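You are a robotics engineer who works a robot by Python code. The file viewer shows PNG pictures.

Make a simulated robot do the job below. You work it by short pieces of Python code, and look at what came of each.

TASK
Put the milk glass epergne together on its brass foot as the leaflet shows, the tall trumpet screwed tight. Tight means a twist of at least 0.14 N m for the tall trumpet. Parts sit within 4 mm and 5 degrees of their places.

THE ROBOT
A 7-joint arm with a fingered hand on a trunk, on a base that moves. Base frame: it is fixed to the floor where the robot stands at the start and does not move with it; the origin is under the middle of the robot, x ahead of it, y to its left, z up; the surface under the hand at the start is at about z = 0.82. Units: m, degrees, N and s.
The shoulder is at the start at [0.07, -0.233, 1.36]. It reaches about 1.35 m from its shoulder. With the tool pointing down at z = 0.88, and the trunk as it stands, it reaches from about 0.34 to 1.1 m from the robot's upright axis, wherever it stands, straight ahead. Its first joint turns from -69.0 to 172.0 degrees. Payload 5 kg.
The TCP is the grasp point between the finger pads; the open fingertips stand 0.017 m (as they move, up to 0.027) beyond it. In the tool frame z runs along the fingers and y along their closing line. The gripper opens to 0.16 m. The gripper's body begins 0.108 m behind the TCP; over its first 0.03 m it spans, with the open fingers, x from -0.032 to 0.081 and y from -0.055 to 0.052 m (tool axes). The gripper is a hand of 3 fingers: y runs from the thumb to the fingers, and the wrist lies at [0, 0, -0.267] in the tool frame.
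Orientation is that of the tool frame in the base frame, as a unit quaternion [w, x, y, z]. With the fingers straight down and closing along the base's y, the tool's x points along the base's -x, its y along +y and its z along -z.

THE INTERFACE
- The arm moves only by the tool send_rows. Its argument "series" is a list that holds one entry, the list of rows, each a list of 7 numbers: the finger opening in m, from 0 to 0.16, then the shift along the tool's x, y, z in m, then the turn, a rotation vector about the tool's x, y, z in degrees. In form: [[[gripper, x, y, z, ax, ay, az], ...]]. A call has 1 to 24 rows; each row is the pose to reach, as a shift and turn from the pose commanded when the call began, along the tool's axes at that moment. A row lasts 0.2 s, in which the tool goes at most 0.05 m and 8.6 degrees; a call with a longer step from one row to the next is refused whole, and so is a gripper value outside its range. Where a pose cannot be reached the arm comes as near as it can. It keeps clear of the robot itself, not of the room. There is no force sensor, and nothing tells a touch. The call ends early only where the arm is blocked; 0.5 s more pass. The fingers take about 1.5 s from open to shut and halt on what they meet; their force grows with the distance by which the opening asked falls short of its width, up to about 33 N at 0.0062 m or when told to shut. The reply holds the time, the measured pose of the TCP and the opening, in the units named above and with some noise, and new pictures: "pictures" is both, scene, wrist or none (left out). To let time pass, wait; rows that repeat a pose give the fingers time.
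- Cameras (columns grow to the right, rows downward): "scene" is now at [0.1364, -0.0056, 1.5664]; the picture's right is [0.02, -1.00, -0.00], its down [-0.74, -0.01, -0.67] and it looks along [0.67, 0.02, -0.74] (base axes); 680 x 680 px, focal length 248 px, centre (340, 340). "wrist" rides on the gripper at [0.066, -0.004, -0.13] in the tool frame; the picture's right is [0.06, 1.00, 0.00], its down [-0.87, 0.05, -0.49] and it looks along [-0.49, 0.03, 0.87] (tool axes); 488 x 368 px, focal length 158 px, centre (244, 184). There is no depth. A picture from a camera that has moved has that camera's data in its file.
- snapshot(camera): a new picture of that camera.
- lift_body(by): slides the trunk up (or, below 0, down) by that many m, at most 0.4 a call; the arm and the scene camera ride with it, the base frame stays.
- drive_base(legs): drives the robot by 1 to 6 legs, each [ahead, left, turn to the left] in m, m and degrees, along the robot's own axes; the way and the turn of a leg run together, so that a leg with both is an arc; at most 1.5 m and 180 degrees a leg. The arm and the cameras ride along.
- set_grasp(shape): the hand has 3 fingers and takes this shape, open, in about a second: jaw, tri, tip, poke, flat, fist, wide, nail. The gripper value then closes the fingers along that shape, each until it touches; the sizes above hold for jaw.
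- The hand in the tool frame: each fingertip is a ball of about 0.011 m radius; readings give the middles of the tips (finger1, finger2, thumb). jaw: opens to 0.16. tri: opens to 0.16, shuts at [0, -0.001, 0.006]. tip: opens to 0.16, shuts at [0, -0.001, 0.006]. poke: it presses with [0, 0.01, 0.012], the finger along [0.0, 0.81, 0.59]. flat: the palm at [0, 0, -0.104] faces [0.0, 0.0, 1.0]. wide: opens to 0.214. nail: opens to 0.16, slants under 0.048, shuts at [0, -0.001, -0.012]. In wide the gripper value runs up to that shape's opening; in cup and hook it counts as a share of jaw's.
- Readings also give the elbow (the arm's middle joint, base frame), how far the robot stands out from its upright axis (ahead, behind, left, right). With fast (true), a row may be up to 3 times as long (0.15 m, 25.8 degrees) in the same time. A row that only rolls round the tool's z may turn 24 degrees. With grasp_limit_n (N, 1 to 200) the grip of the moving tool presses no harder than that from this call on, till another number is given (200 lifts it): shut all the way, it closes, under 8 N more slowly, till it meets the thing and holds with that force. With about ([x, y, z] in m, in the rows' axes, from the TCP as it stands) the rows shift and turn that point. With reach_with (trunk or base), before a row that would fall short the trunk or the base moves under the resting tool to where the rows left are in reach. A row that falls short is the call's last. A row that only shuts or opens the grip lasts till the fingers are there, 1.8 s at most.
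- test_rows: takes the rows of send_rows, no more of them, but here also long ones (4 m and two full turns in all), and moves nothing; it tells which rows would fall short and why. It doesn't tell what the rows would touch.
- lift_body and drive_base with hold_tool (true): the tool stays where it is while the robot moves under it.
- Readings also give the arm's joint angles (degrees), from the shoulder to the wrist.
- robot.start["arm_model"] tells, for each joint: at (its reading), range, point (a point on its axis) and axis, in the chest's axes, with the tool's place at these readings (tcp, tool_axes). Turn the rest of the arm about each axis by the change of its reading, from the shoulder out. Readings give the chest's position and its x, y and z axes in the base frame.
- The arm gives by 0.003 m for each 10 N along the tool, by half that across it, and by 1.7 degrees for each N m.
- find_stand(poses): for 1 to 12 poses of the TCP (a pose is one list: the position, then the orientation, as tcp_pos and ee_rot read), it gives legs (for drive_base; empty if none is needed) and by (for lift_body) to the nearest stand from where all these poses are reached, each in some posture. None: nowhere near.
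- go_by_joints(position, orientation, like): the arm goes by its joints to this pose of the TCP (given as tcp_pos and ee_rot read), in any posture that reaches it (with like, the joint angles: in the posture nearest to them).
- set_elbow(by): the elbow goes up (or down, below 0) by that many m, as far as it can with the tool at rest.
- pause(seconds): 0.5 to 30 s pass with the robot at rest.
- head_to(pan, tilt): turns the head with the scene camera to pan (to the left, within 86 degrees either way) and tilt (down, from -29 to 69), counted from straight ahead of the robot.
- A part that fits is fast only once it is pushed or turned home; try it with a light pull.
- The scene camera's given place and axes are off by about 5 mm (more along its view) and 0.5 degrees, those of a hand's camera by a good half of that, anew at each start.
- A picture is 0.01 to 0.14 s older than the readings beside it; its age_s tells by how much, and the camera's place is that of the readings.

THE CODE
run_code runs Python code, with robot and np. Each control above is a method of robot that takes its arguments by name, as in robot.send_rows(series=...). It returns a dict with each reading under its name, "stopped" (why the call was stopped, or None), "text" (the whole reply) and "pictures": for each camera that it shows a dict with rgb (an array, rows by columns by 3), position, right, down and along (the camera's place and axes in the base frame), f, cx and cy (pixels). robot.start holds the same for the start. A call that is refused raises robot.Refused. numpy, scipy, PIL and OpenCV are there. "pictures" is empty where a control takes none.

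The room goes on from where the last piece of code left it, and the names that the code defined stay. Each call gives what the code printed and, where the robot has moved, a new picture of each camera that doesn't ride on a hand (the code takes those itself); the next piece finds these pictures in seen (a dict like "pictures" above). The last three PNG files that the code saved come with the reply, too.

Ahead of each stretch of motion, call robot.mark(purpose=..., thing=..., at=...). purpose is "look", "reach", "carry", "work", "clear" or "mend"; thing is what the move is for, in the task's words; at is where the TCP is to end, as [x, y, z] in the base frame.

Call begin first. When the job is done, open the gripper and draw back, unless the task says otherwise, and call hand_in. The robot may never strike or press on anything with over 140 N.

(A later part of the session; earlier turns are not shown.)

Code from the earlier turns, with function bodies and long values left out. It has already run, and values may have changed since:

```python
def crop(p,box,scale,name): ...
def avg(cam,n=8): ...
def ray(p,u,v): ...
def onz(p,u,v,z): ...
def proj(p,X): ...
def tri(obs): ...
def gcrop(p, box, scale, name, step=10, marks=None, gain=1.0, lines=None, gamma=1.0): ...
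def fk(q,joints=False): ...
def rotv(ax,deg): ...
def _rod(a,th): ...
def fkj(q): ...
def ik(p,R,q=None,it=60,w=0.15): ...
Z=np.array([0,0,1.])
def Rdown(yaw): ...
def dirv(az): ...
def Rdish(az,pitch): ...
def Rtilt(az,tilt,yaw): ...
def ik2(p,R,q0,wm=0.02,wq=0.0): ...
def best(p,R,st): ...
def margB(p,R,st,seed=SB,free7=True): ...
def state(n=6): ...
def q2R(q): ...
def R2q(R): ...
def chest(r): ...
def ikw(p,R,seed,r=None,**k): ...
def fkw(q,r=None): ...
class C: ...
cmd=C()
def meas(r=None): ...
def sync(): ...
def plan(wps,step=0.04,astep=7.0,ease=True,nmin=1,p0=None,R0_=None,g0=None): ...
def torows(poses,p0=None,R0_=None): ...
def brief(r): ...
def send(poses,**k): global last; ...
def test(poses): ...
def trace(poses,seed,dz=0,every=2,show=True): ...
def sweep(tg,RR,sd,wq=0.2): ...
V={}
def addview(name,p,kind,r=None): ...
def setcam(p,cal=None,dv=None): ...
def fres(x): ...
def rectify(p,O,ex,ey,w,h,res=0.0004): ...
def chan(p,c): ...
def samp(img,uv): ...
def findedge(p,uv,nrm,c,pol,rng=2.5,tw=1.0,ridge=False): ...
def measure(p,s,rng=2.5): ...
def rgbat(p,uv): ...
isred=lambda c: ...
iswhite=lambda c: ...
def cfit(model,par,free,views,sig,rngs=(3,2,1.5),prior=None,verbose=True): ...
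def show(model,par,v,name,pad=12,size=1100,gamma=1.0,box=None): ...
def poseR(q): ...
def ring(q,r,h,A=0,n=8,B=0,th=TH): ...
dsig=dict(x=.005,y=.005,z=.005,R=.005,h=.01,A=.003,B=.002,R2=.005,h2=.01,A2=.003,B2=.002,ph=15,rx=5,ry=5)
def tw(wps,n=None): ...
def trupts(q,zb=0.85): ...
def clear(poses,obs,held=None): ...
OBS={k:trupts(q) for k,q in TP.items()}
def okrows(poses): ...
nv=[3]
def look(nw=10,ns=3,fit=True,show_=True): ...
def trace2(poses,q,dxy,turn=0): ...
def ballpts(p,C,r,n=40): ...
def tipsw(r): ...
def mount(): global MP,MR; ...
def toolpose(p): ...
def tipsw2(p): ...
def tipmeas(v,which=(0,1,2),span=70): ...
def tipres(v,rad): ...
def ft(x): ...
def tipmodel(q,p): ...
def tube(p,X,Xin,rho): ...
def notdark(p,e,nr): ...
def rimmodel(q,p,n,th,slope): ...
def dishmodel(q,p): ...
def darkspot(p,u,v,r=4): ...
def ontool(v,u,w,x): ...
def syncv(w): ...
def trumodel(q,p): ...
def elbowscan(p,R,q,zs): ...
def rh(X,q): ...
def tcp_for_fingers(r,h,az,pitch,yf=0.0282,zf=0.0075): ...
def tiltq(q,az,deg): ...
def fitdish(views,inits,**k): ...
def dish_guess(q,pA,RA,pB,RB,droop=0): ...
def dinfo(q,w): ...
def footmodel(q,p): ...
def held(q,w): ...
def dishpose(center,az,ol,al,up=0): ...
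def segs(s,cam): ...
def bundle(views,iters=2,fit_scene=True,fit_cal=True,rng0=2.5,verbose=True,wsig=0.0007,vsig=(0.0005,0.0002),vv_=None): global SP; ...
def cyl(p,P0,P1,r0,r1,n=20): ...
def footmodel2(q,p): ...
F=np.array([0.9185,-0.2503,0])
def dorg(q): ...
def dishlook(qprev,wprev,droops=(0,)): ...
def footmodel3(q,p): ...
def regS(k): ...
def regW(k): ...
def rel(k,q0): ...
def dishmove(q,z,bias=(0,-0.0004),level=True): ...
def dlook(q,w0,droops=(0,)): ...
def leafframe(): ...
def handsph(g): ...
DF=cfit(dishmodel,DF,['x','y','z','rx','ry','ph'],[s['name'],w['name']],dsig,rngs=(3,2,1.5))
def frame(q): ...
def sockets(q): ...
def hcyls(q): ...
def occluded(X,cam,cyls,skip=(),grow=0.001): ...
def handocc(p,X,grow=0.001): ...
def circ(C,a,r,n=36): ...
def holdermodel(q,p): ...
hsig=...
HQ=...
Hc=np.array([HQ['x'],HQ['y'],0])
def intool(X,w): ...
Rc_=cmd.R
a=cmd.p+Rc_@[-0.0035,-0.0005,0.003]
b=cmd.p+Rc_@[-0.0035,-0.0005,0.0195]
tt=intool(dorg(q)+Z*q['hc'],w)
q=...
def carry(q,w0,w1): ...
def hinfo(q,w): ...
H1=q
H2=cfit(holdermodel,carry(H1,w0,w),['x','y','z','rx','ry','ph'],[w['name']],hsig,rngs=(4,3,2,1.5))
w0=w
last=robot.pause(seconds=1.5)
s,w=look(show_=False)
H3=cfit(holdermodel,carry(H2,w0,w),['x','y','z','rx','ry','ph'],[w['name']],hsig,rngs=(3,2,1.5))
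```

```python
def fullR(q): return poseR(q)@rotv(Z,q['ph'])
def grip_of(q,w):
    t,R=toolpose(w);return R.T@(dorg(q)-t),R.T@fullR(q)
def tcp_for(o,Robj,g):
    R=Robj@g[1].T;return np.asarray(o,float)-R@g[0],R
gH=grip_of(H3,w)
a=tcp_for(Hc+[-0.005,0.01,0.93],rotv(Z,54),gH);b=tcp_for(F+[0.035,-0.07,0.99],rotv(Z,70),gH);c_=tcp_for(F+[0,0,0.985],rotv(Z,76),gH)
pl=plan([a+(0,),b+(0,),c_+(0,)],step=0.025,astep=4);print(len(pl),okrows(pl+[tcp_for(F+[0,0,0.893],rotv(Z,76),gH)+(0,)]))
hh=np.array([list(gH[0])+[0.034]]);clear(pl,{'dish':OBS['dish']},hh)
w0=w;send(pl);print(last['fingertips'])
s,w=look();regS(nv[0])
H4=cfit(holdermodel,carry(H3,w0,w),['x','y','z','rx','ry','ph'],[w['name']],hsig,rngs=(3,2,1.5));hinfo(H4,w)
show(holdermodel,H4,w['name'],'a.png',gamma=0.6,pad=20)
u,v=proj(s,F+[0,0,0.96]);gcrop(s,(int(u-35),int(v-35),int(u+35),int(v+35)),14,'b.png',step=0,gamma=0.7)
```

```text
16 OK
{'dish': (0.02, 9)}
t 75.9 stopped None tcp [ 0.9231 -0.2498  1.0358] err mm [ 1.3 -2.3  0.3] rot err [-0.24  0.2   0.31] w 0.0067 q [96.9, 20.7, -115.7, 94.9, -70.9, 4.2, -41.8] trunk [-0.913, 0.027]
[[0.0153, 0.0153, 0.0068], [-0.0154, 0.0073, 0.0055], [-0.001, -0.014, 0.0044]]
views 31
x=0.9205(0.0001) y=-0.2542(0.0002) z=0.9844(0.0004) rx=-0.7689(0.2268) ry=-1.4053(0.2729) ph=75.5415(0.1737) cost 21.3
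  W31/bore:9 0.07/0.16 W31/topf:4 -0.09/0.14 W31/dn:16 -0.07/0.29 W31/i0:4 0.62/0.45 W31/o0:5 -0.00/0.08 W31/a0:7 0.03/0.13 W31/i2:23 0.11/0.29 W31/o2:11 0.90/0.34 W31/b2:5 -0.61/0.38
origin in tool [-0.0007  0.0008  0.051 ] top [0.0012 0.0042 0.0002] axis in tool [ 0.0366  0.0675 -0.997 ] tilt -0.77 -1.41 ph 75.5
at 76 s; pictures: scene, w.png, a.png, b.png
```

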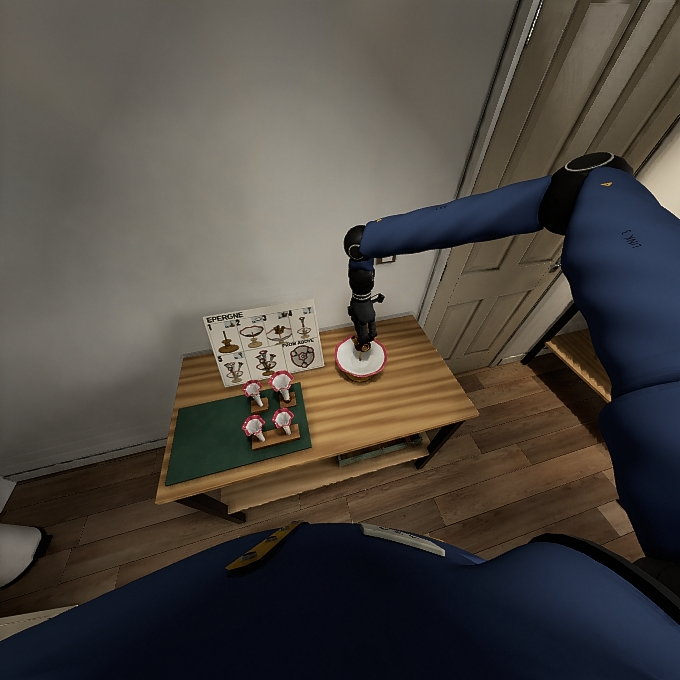

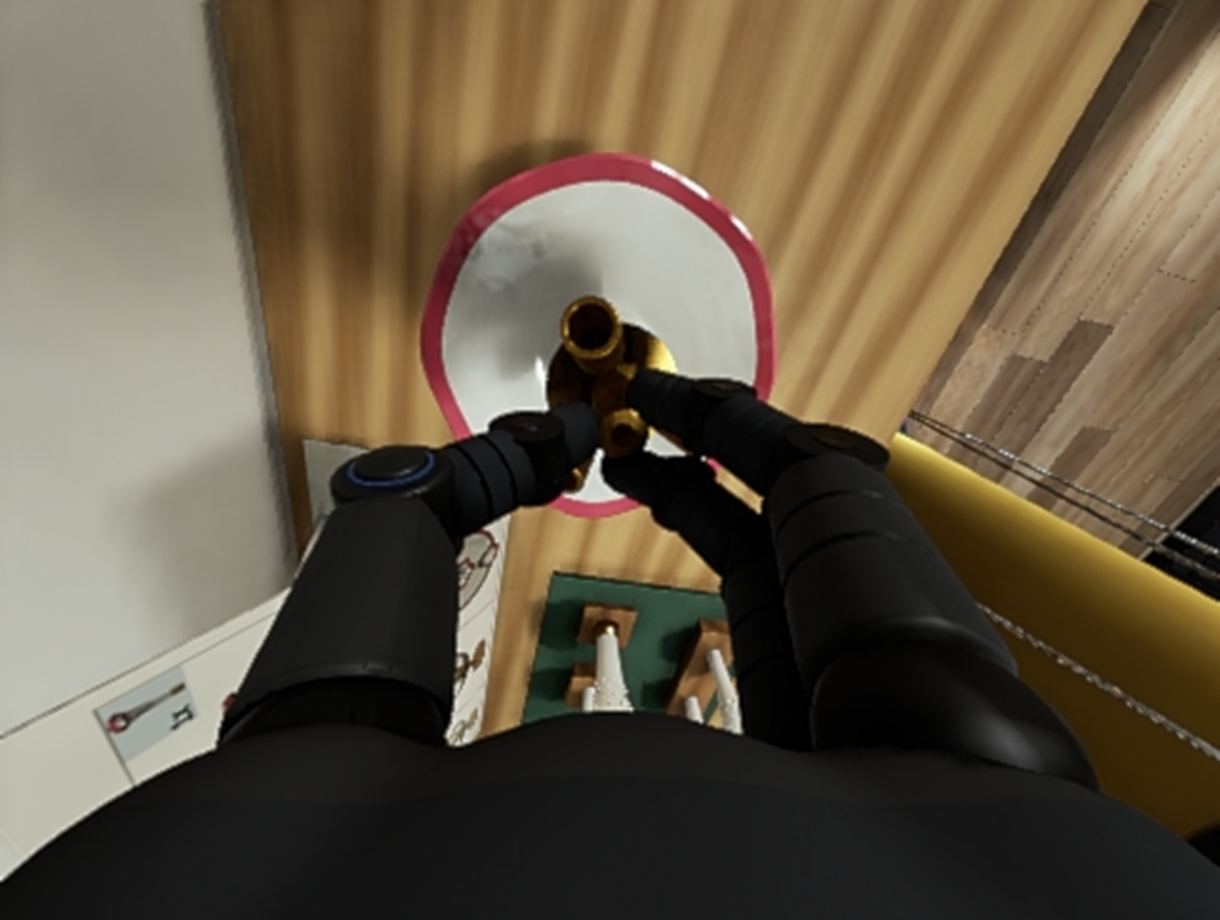

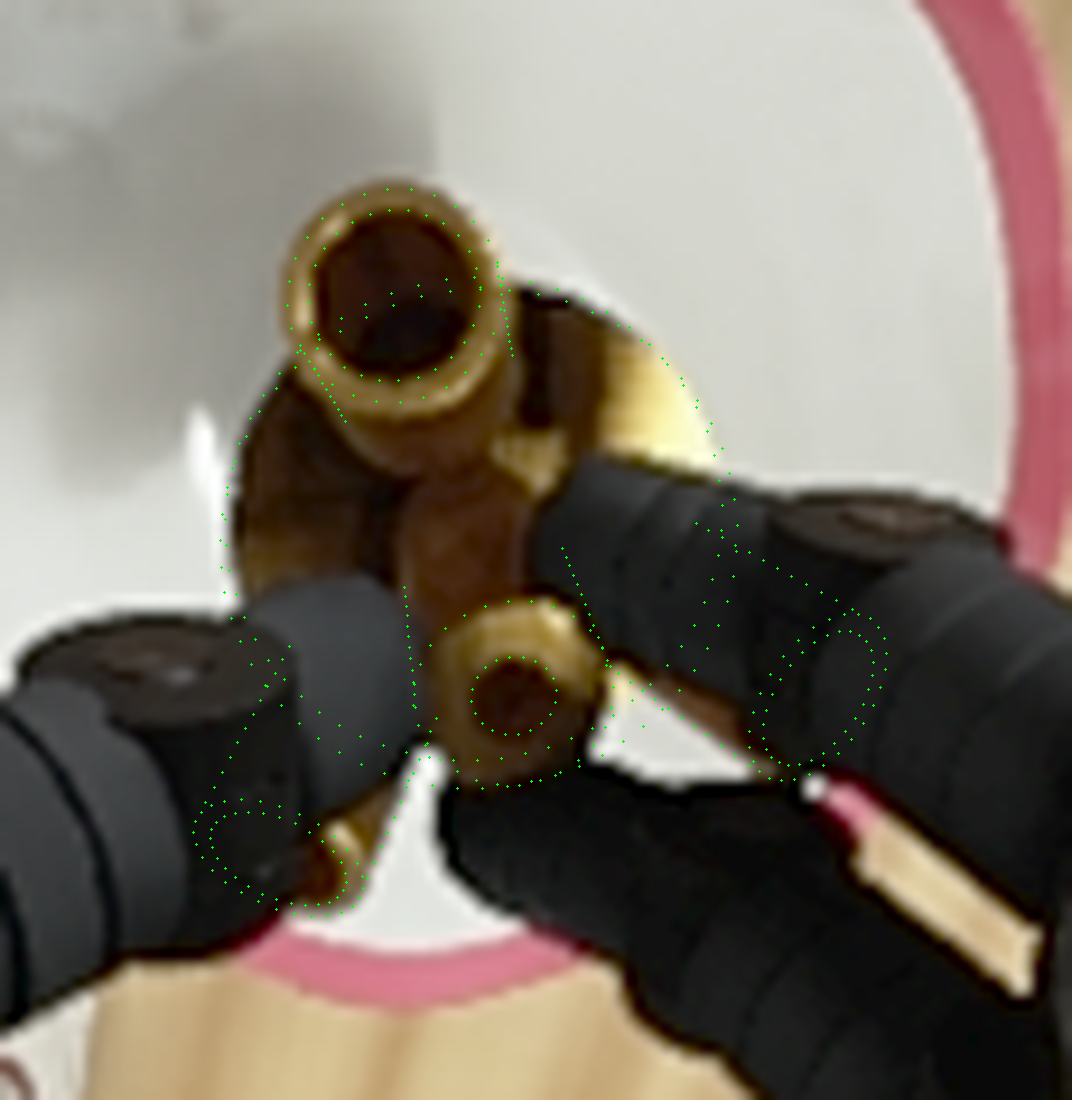

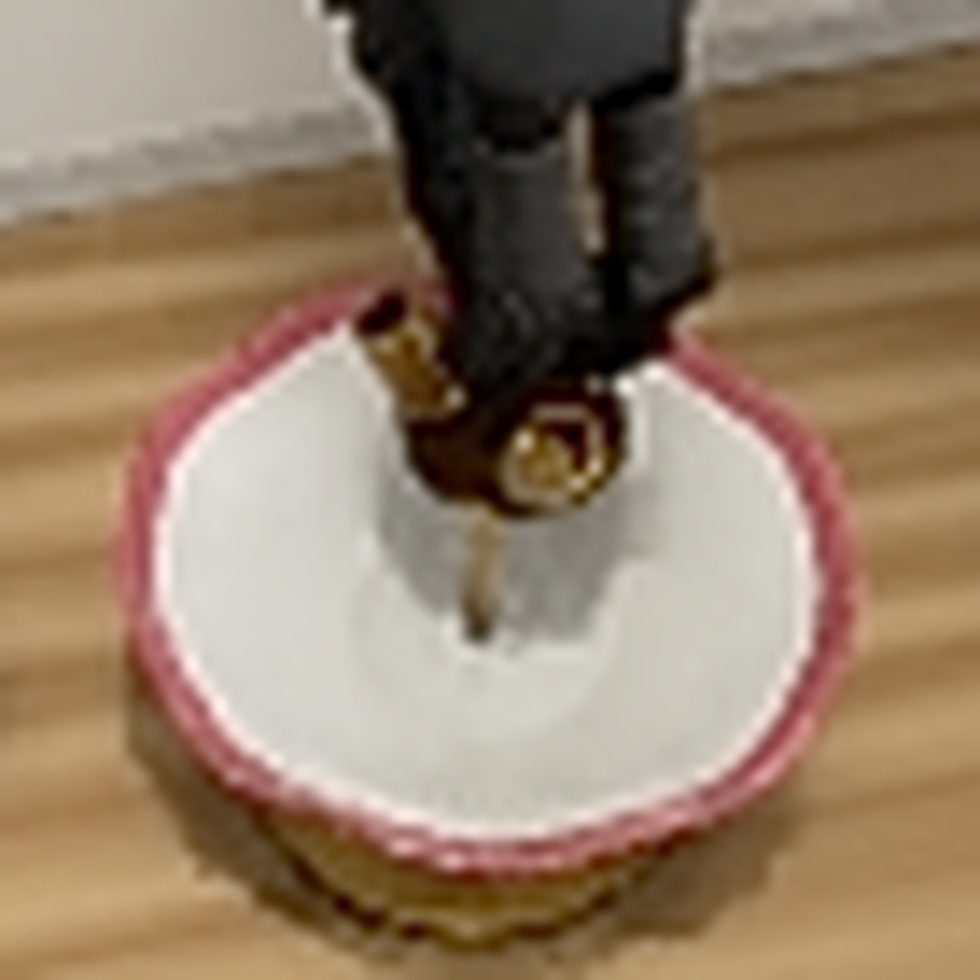

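```python
def hcyls(q):
    o,R=frame(q);z=R[:,2]
    return [(o,o+z*q['hd'],q['rd']),(o+z*(q['hc']-0.004),o+z*q['hc'],q['rc'])]+[(m-a*0.003,m,q['ro']) for m,a in sockets(q)]+[(m-a*0.034,m,q['rs']) for m,a in sockets(q)]+[(o,o+z*q['hc'],0.008)]
def holdermodel(q,p):
    o,R=frame(q);z=R[:,2];cam=p['position'];out=[];px=np.linalg.norm(cam-o)/p['f'];close=px<0.002;eb=px*0.15
    def vis(X,skip): return lambda:~occluded(X,cam,hcyls(q)+q.get('_occ',[]),skip,grow=px*0.8)&~handocc(p,X,px*0.8)
    def add(nm,X,Xin,c,pol,mins,skip,extra=None):
        vf=vis(X,skip);out.append((nm,X,Xin,c,pol,mins,(lambda p,e,nr:vf()&(extra(p,e,nr) if extra else True))))
    def bg(p,e,nr):
        a=rgbat(p,e-2*nr);b=rgbat(p,e+1.3*nr);return (a[:,2]>b[:,2]+15)&(a[:,0]>60)&(a.mean(1)>b.mean(1)+25)&(b.mean(1)<110)
    if close:
        T=o+z*q['hc'];add('bore',circ(T,z,q['rb'],20),circ(T,z,q['rb']*.5,20),'gray',-1,7,(1,8))
        X=circ(T,z,q['rc'],28);nearside=((X-T)@(cam-T)>0.0002);add('top',X,circ(T,z,q['rc']*.5,28),'gray',1,10,(1,8),lambda p,e,nr:nearside&(rgbat(p,e-2*nr)[:,2]<25))
    X=circ(o+z*q['hd'],z,q['rd']-eb,60);hv=cam-o-z*((cam-o)@z);rr=(X-o-z*q['hd'])@hv/q['rd']**2;far=rr<1
    add('df',X,circ(o+z*q['hd'],z,q['rd']*.8,60),'gray',-1,12,(0,),lambda p,e,nr:far&bg(p,e,nr))
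    add('dn',circ(o+z*0.0005,z,q['rd']-eb,60),circ(o,z,q['rd']*.8,60),'gray',-1,12,(0,),lambda p,e,nr:~far&bg(p,e,nr))
    for k,(m,a) in enumerate(sockets(q)):
        cv=a@(cam-m)/np.linalg.norm(cam-m)
        if close and cv>0.45: add('i%d'%k,circ(m,a,q['ri']-eb,28),circ(m,a,q['ri']*.5,28),'gray',-1,10,(2+k,5+k))
        X=circ(m-a*0.001,a,q['ro']-eb,28);fs=((X-m+a*0.001)@(cam-m)<0.0003)|(cv>0.95);add('o%d'%k,X,circ(m,a,q['ro']*.5,28),'gray',-1,12,(2+k,5+k),lambda p,e,nr,fs=fs:fs&bg(p,e,nr))
        if cv<0.95:
            a_,b_,m_=cyl(p,m-a*0.03,m-a*0.005,q['rs']-eb,q['rs']-eb,12);add('a%d'%k,a_,m_,'gray',-1,12,(5+k,),bg);add('b%d'%k,b_,m_,'gray',-1,12,(5+k,),bg)
    return out
def multi(model,shape,skeys,groups,sig,rngs=(2,1.5),verbose=True):
    """groups: {name:(pose dict, free keys, views)}"""
    par={k:v for k,v in shape.items() if k[0]!='_'};sg=dict(sig);free=list(skeys);gv={}
    for g,(q,fk_,vs) in groups.items():
        for k in('x','y','z','rx','ry','ph'): par[g+k]=q[k];sg[g+k]=sig[k]
        free+=[g+k for k in fk_]
        for v in vs: gv[v]=g
    def m2(q,p):
        g=gv[p['name']];return model(dict(q,**{k:q[g+k] for k in('x','y','z','rx','ry','ph')}),p)
    par=cfit(m2,par,free,list(gv),sg,rngs=rngs,verbose=False)
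    sh={k:par[k] for k in shape if k[0]!='_'}
    out={g:dict(sh,**{k:par[g+k] for k in('x','y','z','rx','ry','ph')}) for g in groups}
    if verbose:
        print({k:round(float(par[k]),4) for k in skeys},round(par['_cost'],1))
        for g in groups: print(' ',g,{k:round(float(out[g][k]),4) for k in('x','y','z','rx','ry','ph')})
    return out
hsig['rs']=0.001
# register the wrist view on the seated dish
DF=dict(DF,z=0.8856,rx=0,ry=0)
def regWd(k,verbose=True):
    p=V['W%s'%k];p['dv']=np.zeros(6);setcam(p)
    q=cfit(dishmodelo,DF,['x','y','z','ph'],[p['name']],dsig,rngs=(4,2,1.5),verbose=False)
    d=dorg(DF)-dorg(q);p['dv'][3:]=p['M0'].T@d;setcam(p)
    if verbose: print('regW',k,np.round(d*1000,1),'dish ph',round(q['ph'],1),'n',sum(len(m[1]) for m in q['_ms'].values()),round(q['_cost'],1))
    return q
def dishmodelo(q,p):
    return [(nm,X,Xi,c,pol,mn,(lambda p,e,nr,f=f,X=X:f(p,e,nr)&~handocc(p,X,0.003))) for nm,X,Xi,c,pol,mn,f in dishmodel(q,p)]
for v in('S25','S26','S28','S30','S31'):
    regS(v[1:]);q=cfit(dishmodelo,DF,['x','y','ph'],[v],dsig,rngs=(2,1.5),verbose=False);print(v,np.round((dorg(q)-F)[:2]*1000,1),round(q['ph'],1))
print('W31',end=' ');q=cfit(dishmodelo,DF,['x','y','z','rx','ry','ph'],['W31'],dsig,rngs=(4,2,1.5))
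sh=dict(HQ,ro=0.0118,rs=0.0102,hd=0.005)
HG=multi(holdermodel,sh,['rd','hd','hc','rc','rb','rm','hm','tau','ro','ri','rs'],
 {'A':(HQ,['x','y','ph'],['W0','W1','W2','S1','S2','S5','S8','S25']),'B':(HQ,['x','y','z','ph'],['W25']),'C':(dict(HQ,y=-0.4779),['x','y','z','ph'],['W26']),'D':(H1,['x','y','z','ph'],['W27']),
  'E':(H3,['x','y','z','rx','ry','ph'],['W30']),'G':(H4,['x','y','z','rx','ry','ph'],['W31'])},hsig)
hinfo(HG['E'],V['W30']);hinfo(HG['G'],V['W31'])
show(holdermodel,HG['G'],'W31','a.png',gamma=0.6,pad=10);show(holdermodel,HG['C'],'W26','b.png',gamma=0.6,pad=10)
```

```text
S25 [ 1.4 -0.4] 66.6
S26 [ 1.5 -0.4] 66.7
S28 [ 1.5 -0.5] 66.8
S30 [ 1.5 -0.5] 66.9
S31 [ 1.5 -0.1] 67.8
W31 x=0.9213(0.0001) y=-0.2507(0.0001) z=0.8845(0.0002) rx=0.8755(0.3439) ry=-0.4676(0.4029) ph=66.7862(0.4499) cost 26.4
  W31/in:103 0.07/0.11 W31/out:53 -0.21/0.43
{'rd': 0.0322, 'hd': 0.0012, 'hc': 0.0536, 'rc': 0.0101, 'rb': 0.0044, 'rm': 0.0376, 'hm': 0.0377, 'tau': 29.0514, 'ro': 0.0113, 'ri': 0.0087, 'rs': 0.011} 117.6
  A {'x': 1.0269, 'y': -0.4794, 'z': 0.8222, 'rx': 0.0, 'ry': 0.0, 'ph': 56.1287}
  B {'x': 1.0286, 'y': -0.481, 'z': 0.8198, 'rx': 0.0, 'ry': 0.0, 'ph': 56.8243}
  C {'x': 1.0286, 'y': -0.4778, 'z': 0.8193, 'rx': 0.0, 'ry': 0.0, 'ph': 56.9781}
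  D {'x': 1.0285, 'y': -0.4803, 'z': 0.82, 'rx': -0.1977, 'ry': 0.3546, 'ph': 57.1142}
  E {'x': 1.0299, 'y': -0.4771, 'z': 0.8438, 'rx': 2.5631, 'ry': -3.2885, 'ph': 47.914}
  G {'x': 0.921, 'y': -0.2545, 'z': 0.9826, 'rx': -0.9845, 'ry': -1.9251, 'ph': 75.4521}
origin in tool [-0.0015  0.0013  0.0532] top [ 0.0012  0.0042 -0.0003] axis in tool [ 0.0504  0.0528 -0.9973] tilt 2.56 -3.29 ph 47.9
origin in tool [-0.0003  0.0003  0.0528] top [ 0.0013  0.0043 -0.0007] axis in tool [ 0.0293  0.074  -0.9968] tilt -0.98 -1.93 ph 75.5
at 76 s; pictures: a.png, b.png
```

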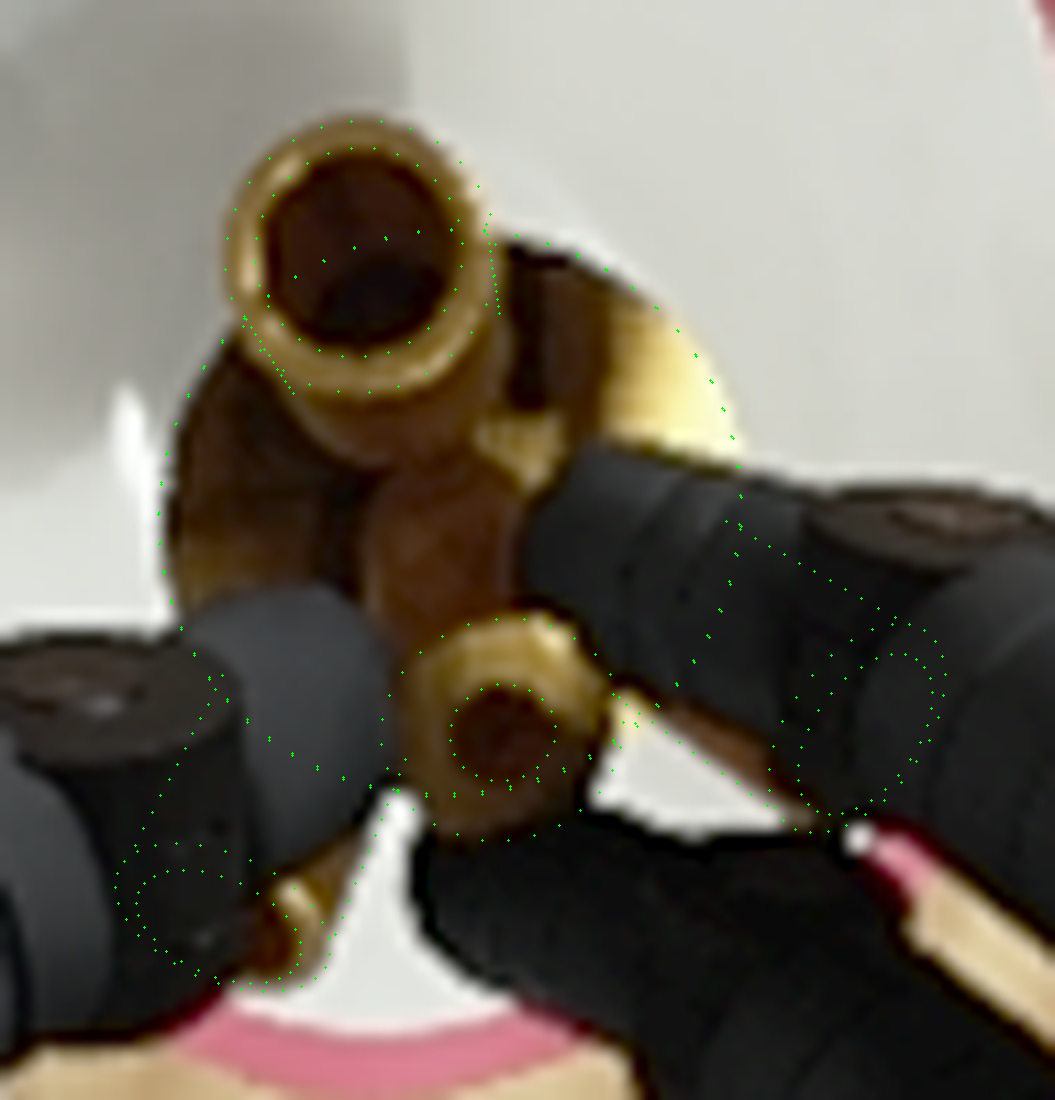

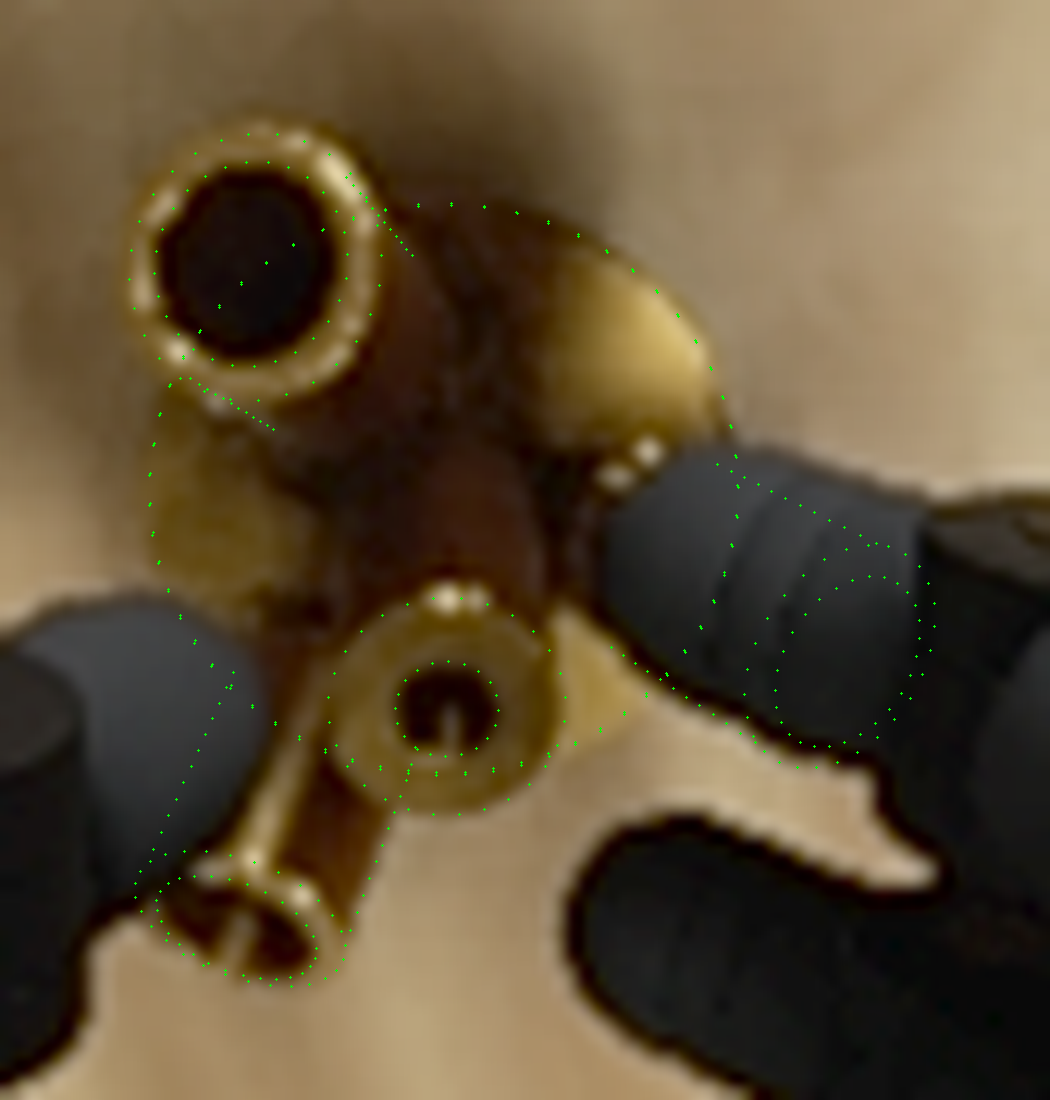

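```python
_hm=holdermodel
def holdermodel(q,p):
    out=_hm(q,p);o,R=frame(q);z=R[:,2];cam=p['position'];px=np.linalg.norm(cam-o)/p['f']
    hv=cam-o-z*((cam-o)@z);X=circ(o+z*q['hd'],z,q['rd'],60);far=(X-o-z*q['hd'])@hv/q['rd']**2<1
    X=np.where(far[:,None],X,circ(o+z*0.0005,z,q['rd'],60))
    def f(p,e,nr):
        a=rgbat(p,e-2.5*nr);b=rgbat(p,e+1.5*nr)
        return iswhite(a)&(b.mean(1)>=110)&(a[:,2]>b[:,2]+50)&~occluded(X,cam,hcyls(q),(0,),grow=px)&~handocc(p,X,px)
    return out+[('dB',X,circ(o,z,q['rd']*.8,60),'B',-1,12,f)]
DF=dict(DF,x=F[0]+0.0006,y=F[1]-0.0004,ph=66.8)
regWd(31)
sh=dict(HG['A'],hd=0.004,hc=0.051,hm=0.0355,rs=0.0102)
HG=multi(holdermodel,sh,['rd','hc','rc','rb','rm','hm','tau','ro','ri'],
 {'B':(HQ,['x','y','ph'],['W25']),'C':(dict(HQ,y=-0.4779),['x','y','ph'],['W26']),'D':(dict(H1,z=0.8222,rx=0,ry=0),['x','y','ph'],['W27']),
  'G':(dict(H4,x=H4['x']-0.002),['x','y','z','rx','ry','ph'],['W31','S31'])},hsig,rngs=(3,2,1.5))
H5=HG['G'];hinfo(H5,V['W31']);print('both',(dorg(H5)-F)*1000)
q=cfit(holdermodel,H5,['x','y','z','rx','ry','ph'],['W31'],hsig,rngs=(1.5,));hinfo(q,V['W31']);print('W',(dorg(q)-F)*1000)
q=cfit(holdermodel,H5,['x','y'],['S31'],hsig,rngs=(1.5,));print('S',(dorg(q)-F)*1000)
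show(holdermodel,H5,'W31','a.png',gamma=0.6,pad=10);show(holdermodel,H5,'S31','b.png',gamma=0.6,pad=8,size=800)
```

```text
regW 31 [-2.1  0.2  0.8] dish ph 66.9 n 149 18.7
{'rd': 0.0318, 'hc': 0.054, 'rc': 0.01, 'rb': 0.0043, 'rm': 0.037, 'hm': 0.0386, 'tau': 27.8167, 'ro': 0.0088, 'ri': 0.0085} 98.3
  B {'x': 1.0288, 'y': -0.4818, 'z': 0.8222, 'rx': 0.0, 'ry': 0.0, 'ph': 56.6181}
  C {'x': 1.0285, 'y': -0.4791, 'z': 0.8222, 'rx': 0.0, 'ry': 0.0, 'ph': 56.8941}
  D {'x': 1.0287, 'y': -0.4814, 'z': 0.8222, 'rx': 0.0, 'ry': 0.0, 'ph': 57.0793}
  G {'x': 0.9191, 'y': -0.2547, 'z': 0.9859, 'rx': -0.2852, 'ry': -1.6992, 'ph': 75.619}
origin in tool [-0.0007  0.0023  0.0495] top [ 0.0015  0.0064 -0.0043] axis in tool [ 0.042   0.0757 -0.9962] tilt -0.29 -1.7 ph 75.6
both [  0.6061  -4.419  985.913 ]
x=0.9191(0.0002) y=-0.2547(0.0002) z=0.9864(0.0004) rx=-0.2949(0.2165) ry=-1.5679(0.2670) ph=75.4987(0.1553) cost 22.4
  W31/bore:13 0.44/0.30 W31/top:6 -0.22/0.20 W31/df:3 -0.15/0.04 W31/dn:10 0.10/0.13 W31/i0:9 0.33/0.56 W31/o0:6 0.56/0.36 W31/a0:9 0.01/0.07 W31/b1:2 0.26/0.09 W31/i2:23 0.04/0.21 W31/o2:19 -0.16/0.46
origin in tool [-0.0007  0.0023  0.049 ] top [ 0.0016  0.0063 -0.0048] axis in tool [ 0.0428  0.0736 -0.9964] tilt -0.29 -1.57 ph 75.5
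W [  0.5973  -4.4354 986.4109]
x=0.9181(0.0008) y=-0.2544(0.0005) cost 3.4
  S31/df:6 0.09/0.04 S31/dn:26 0.03/0.26 S31/o0:15 0.19/0.37 S31/a0:10 0.36/0.14
S [ -0.4367  -4.0723 985.913 ]
at 76 s; pictures: a.png, b.png
```

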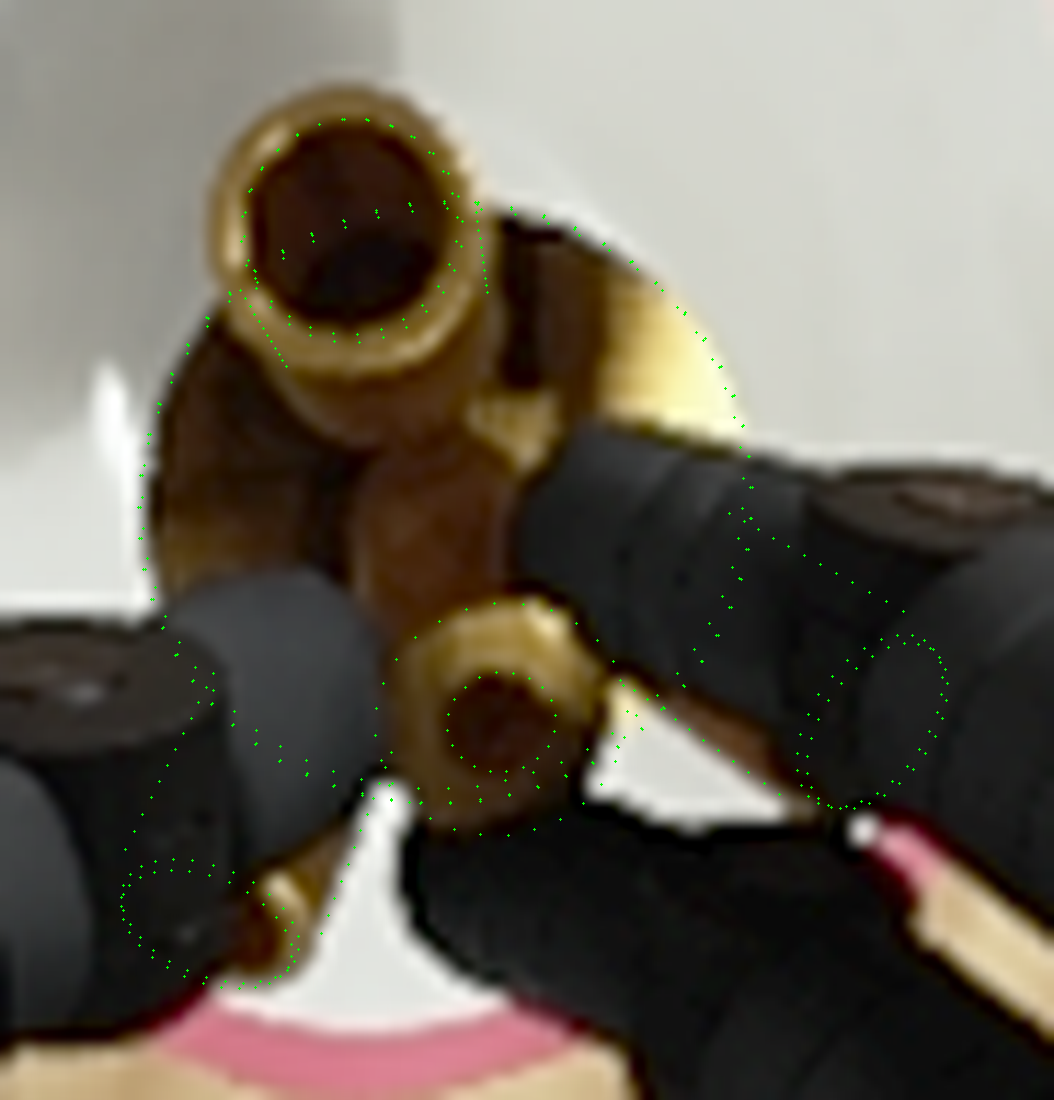

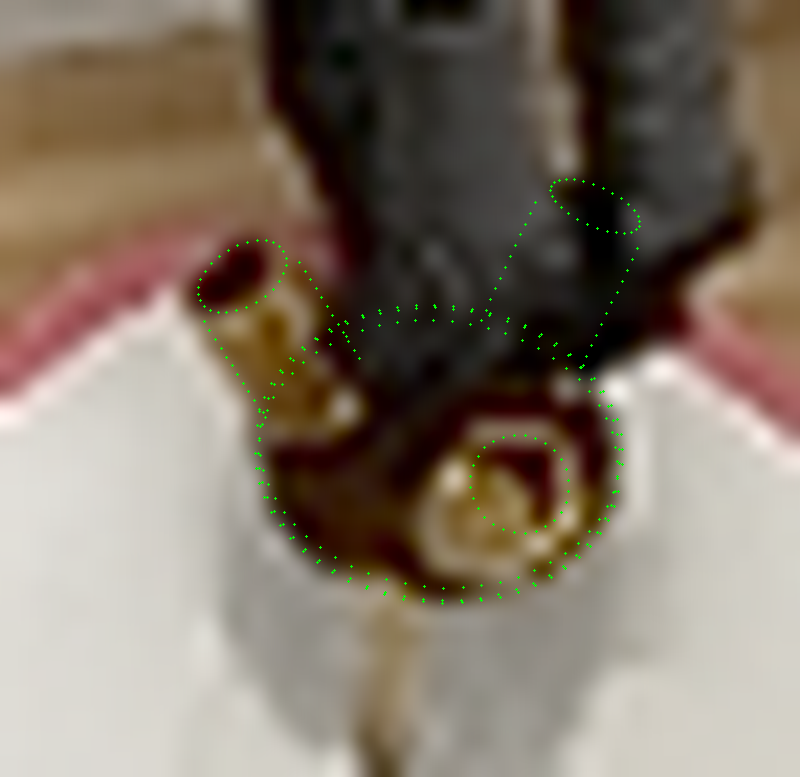

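```python
sh=dict(HG['B'],hd=0.004,hc=0.0515,hm=0.036,rs=0.0102,ro=0.0118,tau=30,rd=0.032,rm=0.0375)
HG=multi(holdermodel,sh,['rd','rc','rb','rm','hm','ri'],
 {'B':(HQ,['x','y','z','ph'],['W25']),'C':(dict(HQ,y=-0.4779),['x','y','z','ph'],['W26']),'D':(dict(H1,z=0.8222,rx=0,ry=0),['x','y','z','ph'],['W27']),
  'G':(dict(H4,x=H4['x']-0.002,z=H4['z']+0.0008),['x','y','z','rx','ry','ph'],['W31','S31'])},hsig,rngs=(1.5,1.25))
H5=HG['G'];hinfo(H5,V['W31']);print('both',(dorg(H5)-F)*1000)
def objmove(q,o,Robj):
    Rl=Robj@fullR(q).T
    return np.asarray(o,float)+Rl@(cmd.p-dorg(q)),Rl@cmd.R
def hlook(q,w0):
    s,w=look(show_=False);regS(nv[0]);regWd(nv[0])
    q0=carry(q,w0,w)
    for k,d in zip('xyz',(w['position']-w['p0'])-(w0['position']-w0['p0'])): q0[k]+=d
    q=cfit(holdermodel,q0,['x','y','z','rx','ry','ph'],[w['name'],s['name']],hsig,rngs=(1.75,1.5,1.25),verbose=False)
    ol=w['position'];print('holder-F',np.round((dorg(q)-F)*1000,1),'tilt',round(q['rx'],2),round(q['ry'],2),'ph',round(q['ph'],1),'moved in hand',np.round((dorg(q)-dorg(q0))*1000,1),round(q['rx']-q0['rx'],1),round(q['ry']-q0['ry'],1),'cost',round(q['_cost'],1),last['fingertips'])
    show(holdermodel,q,w['name'],'a.png',gamma=0.6,pad=10,size=800)
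    u,v=proj(s,F+[0,0,0.94]);gcrop(s,(int(u-32),int(v-32),int(u+32),int(v+32)),12,'b.png',step=0,gamma=0.7)
    return q,s,w
a=objmove(H5,F+[0,0,0.967],rotv(Z,76))
send(plan([a+(0,)],step=0.006))
H6,s,w=hlook(H5,V['W31'])
```

```text
{'rd': 0.032, 'rc': 0.0101, 'rb': 0.0043, 'rm': 0.0372, 'hm': 0.0354, 'ri': 0.0086} 66.7
  B {'x': 1.0287, 'y': -0.4817, 'z': 0.8247, 'rx': 0.0, 'ry': 0.0, 'ph': 56.6664}
  C {'x': 1.0286, 'y': -0.4786, 'z': 0.8234, 'rx': 0.0, 'ry': 0.0, 'ph': 57.0718}
  D {'x': 1.0287, 'y': -0.4809, 'z': 0.8237, 'rx': 0.0, 'ry': 0.0, 'ph': 57.2463}
  G {'x': 0.919, 'y': -0.2547, 'z': 0.9863, 'rx': -1.067, 'ry': -1.9287, 'ph': 75.7157}
origin in tool [-0.0007  0.0024  0.0491] top [ 0.0007  0.0062 -0.0022] axis in tool [ 0.028   0.0735 -0.9969] tilt -1.07 -1.93 ph 75.7
both [  0.501   -4.4355 986.304 ]
t 77.3 stopped None tcp [ 0.9239 -0.246   1.0152] err mm [ 1. -2. -1.] rot err [-0.25 -0.09 -0.04] w 0.0063 q [95.1, 20.2, -115.7, 92.6, -70.0, 5.3, -43.4] trunk [-0.913, 0.027]
views 32
regW 32 [-0.7 -0.3  0.4] dish ph 67.3 n 162 23.5
holder-F [ -0.5   0.4 965.9] tilt -0.54 0.86 ph 75.3 moved in hand [-0.6 -0.2 -0.1] -0.4 0.9 cost 20.9 [[0.0153, 0.0153, 0.0068], [-0.0148, 0.0068, 0.0053], [-0.001, -0.014, 0.0044]]
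at 77 s; pictures: scene, a.png, b.png
```

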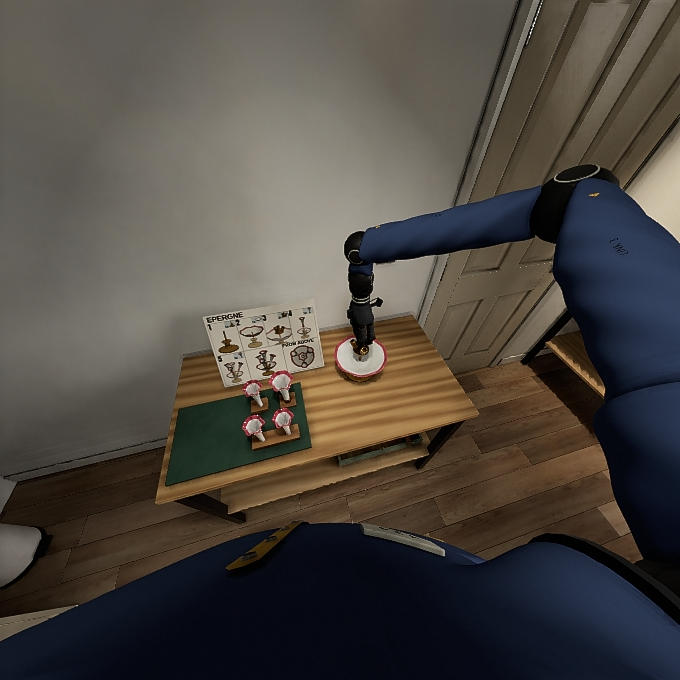

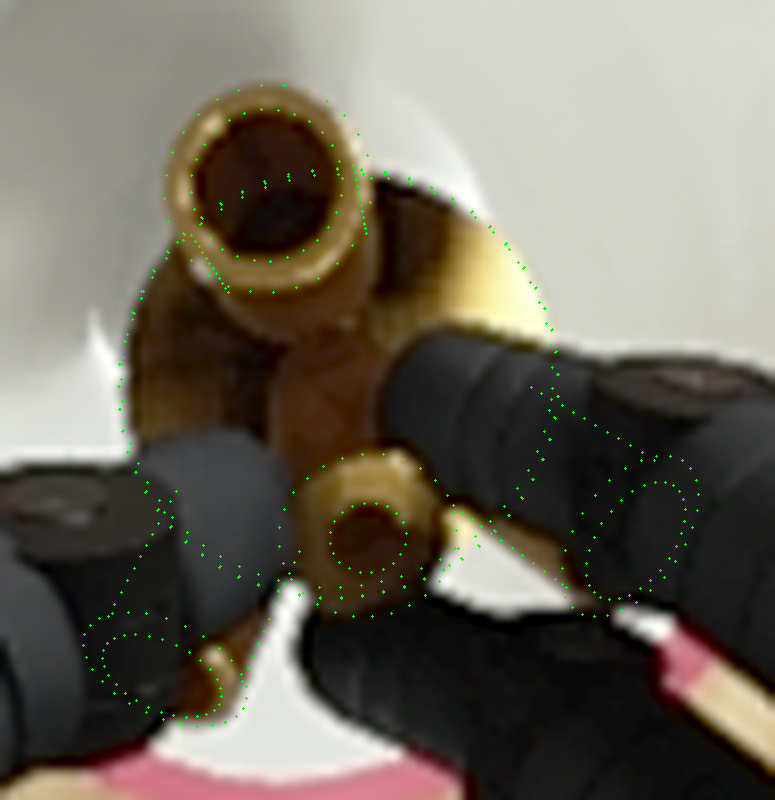

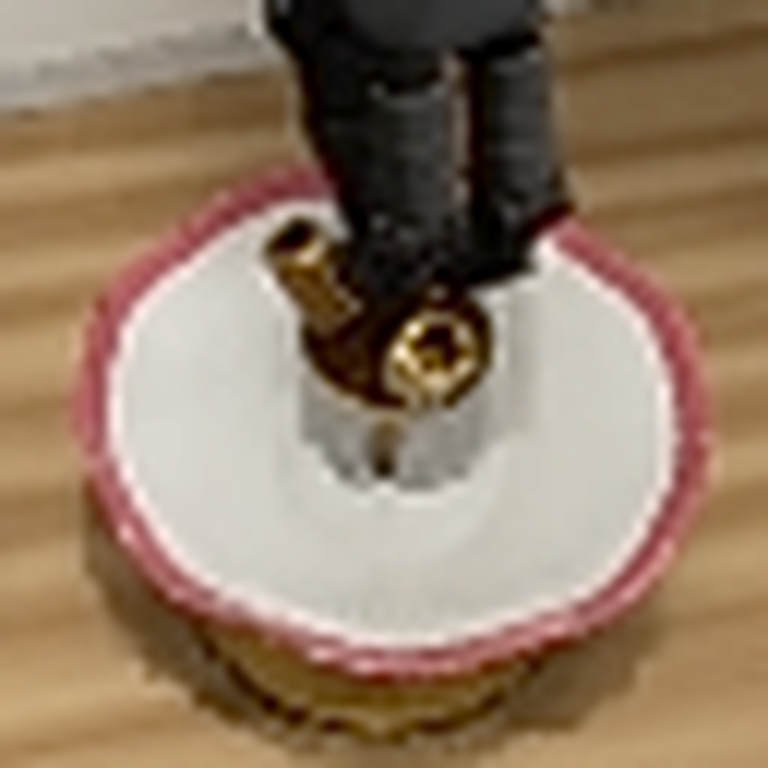

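```python
import inspect
def pq(q): print({k:round(float(v),4) for k,v in q.items() if not k.startswith('_')})
robot.mark(purpose='carry',thing='holder',at=[0.9233,-0.2443,0.945])
p1=cmd.p+np.array([0.0004,-0.0003,-0.001])
p2=p1+np.array([0,0,-0.009])
poses=[(p1,cmd.R,0)]+[(p1+(p2-p1)*s,cmd.R,0) for s in (0.25,0.5,0.75,1.0)]
print(okrows(poses))
send(poses)
H7,s,w7=hlook(H6,V['W32'])
pq(H7)
```

```text
OK
t 78.6 stopped None tcp [ 0.9232 -0.2462  1.0059] err mm [-0.1 -1.9 -0.3] rot err [-0.25 -0.09 -0.04] w 0.0063 q [94.5, 20.1, -116.0, 92.2, -69.6, 4.9, -43.7] trunk [-0.913, 0.027]
views 33
regW 33 [-1.6 -0.4 -0.1] dish ph 67.1 n 162 25.2
holder-F [ -0.4   0.4 956.6] tilt -0.38 0.81 ph 75.2 moved in hand [-0.1  0.1 -0. ] 0.3 0.0 cost 19.8 [[0.0153, 0.0153, 0.0068], [-0.0148, 0.0068, 0.0053], [-0.001, -0.014, 0.0044]]
{'x': 0.9181, 'y': -0.2499, 'z': 0.9566, 'ph': 75.2087, 'rx': -0.3774, 'ry': 0.8065, 'rd': 0.032, 'hd': 0.004, 'hc': 0.0515, 'rc': 0.0101, 'rb': 0.0043, 'rm': 0.0372, 'hm': 0.0354, 'tau': 30.0, 'ro': 0.0118, 'ri': 0.0086, 'rs': 0.0102}
at 79 s; pictures: scene, a.png, b.png
```

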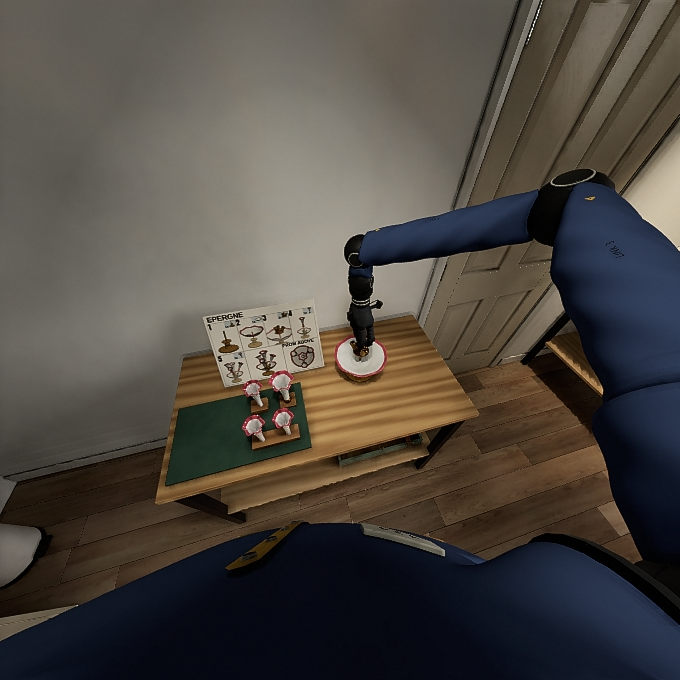

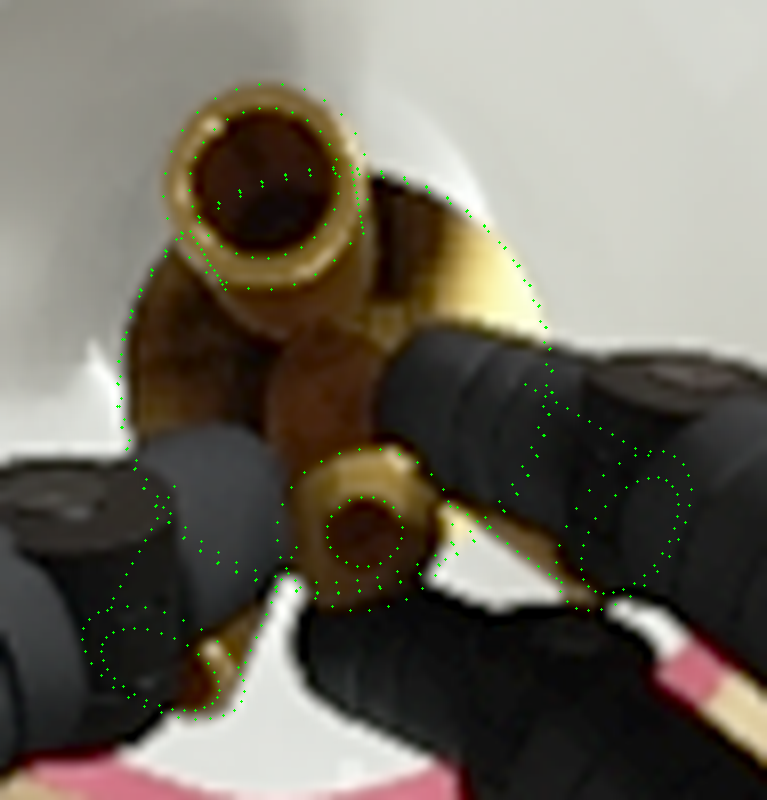

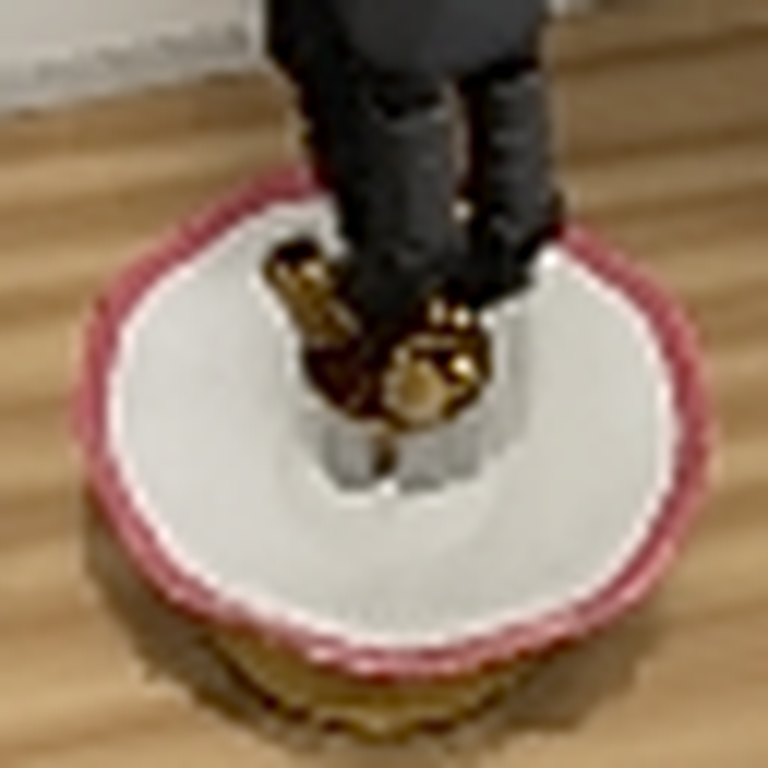

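```python
p0=cmd.p.copy();p2=p0+np.array([0.0002,-0.0002,-0.018])
poses=[(p0+(p2-p0)*s,cmd.R,0) for s in np.linspace(0,1,7)[1:]]
send(poses)
H8,s,w8=hlook(H7,w7)
pq(H8)
```

```text
t 80.1 stopped None tcp [ 0.923  -0.2453  0.9874] err mm [-0.5 -0.8 -0.8] rot err [-0.25 -0.09 -0.04] w 0.0064 q [93.2, 19.8, -116.4, 91.3, -68.9, 4.0, -44.1] trunk [-0.913, 0.027]
views 34
regW 34 [-1.4 -1.5  0.7] dish ph 66.8 n 157 21.7
holder-F [ -0.2  -0.  938.8] tilt -0.94 -0.05 ph 74.8 moved in hand [ 0.7 -0.5  0.2] -0.6 -0.8 cost 18.9 [[0.016, 0.0147, 0.0059], [-0.0148, 0.0068, 0.0053], [-0.001, -0.014, 0.0044]]
{'x': 0.9183, 'y': -0.2503, 'z': 0.9388, 'ph': 74.7837, 'rx': -0.9355, 'ry': -0.0495, 'rd': 0.032, 'hd': 0.004, 'hc': 0.0515, 'rc': 0.0101, 'rb': 0.0043, 'rm': 0.0372, 'hm': 0.0354, 'tau': 30.0, 'ro': 0.0118, 'ri': 0.0086, 'rs': 0.0102}
at 80 s; pictures: scene, a.png, b.png
```

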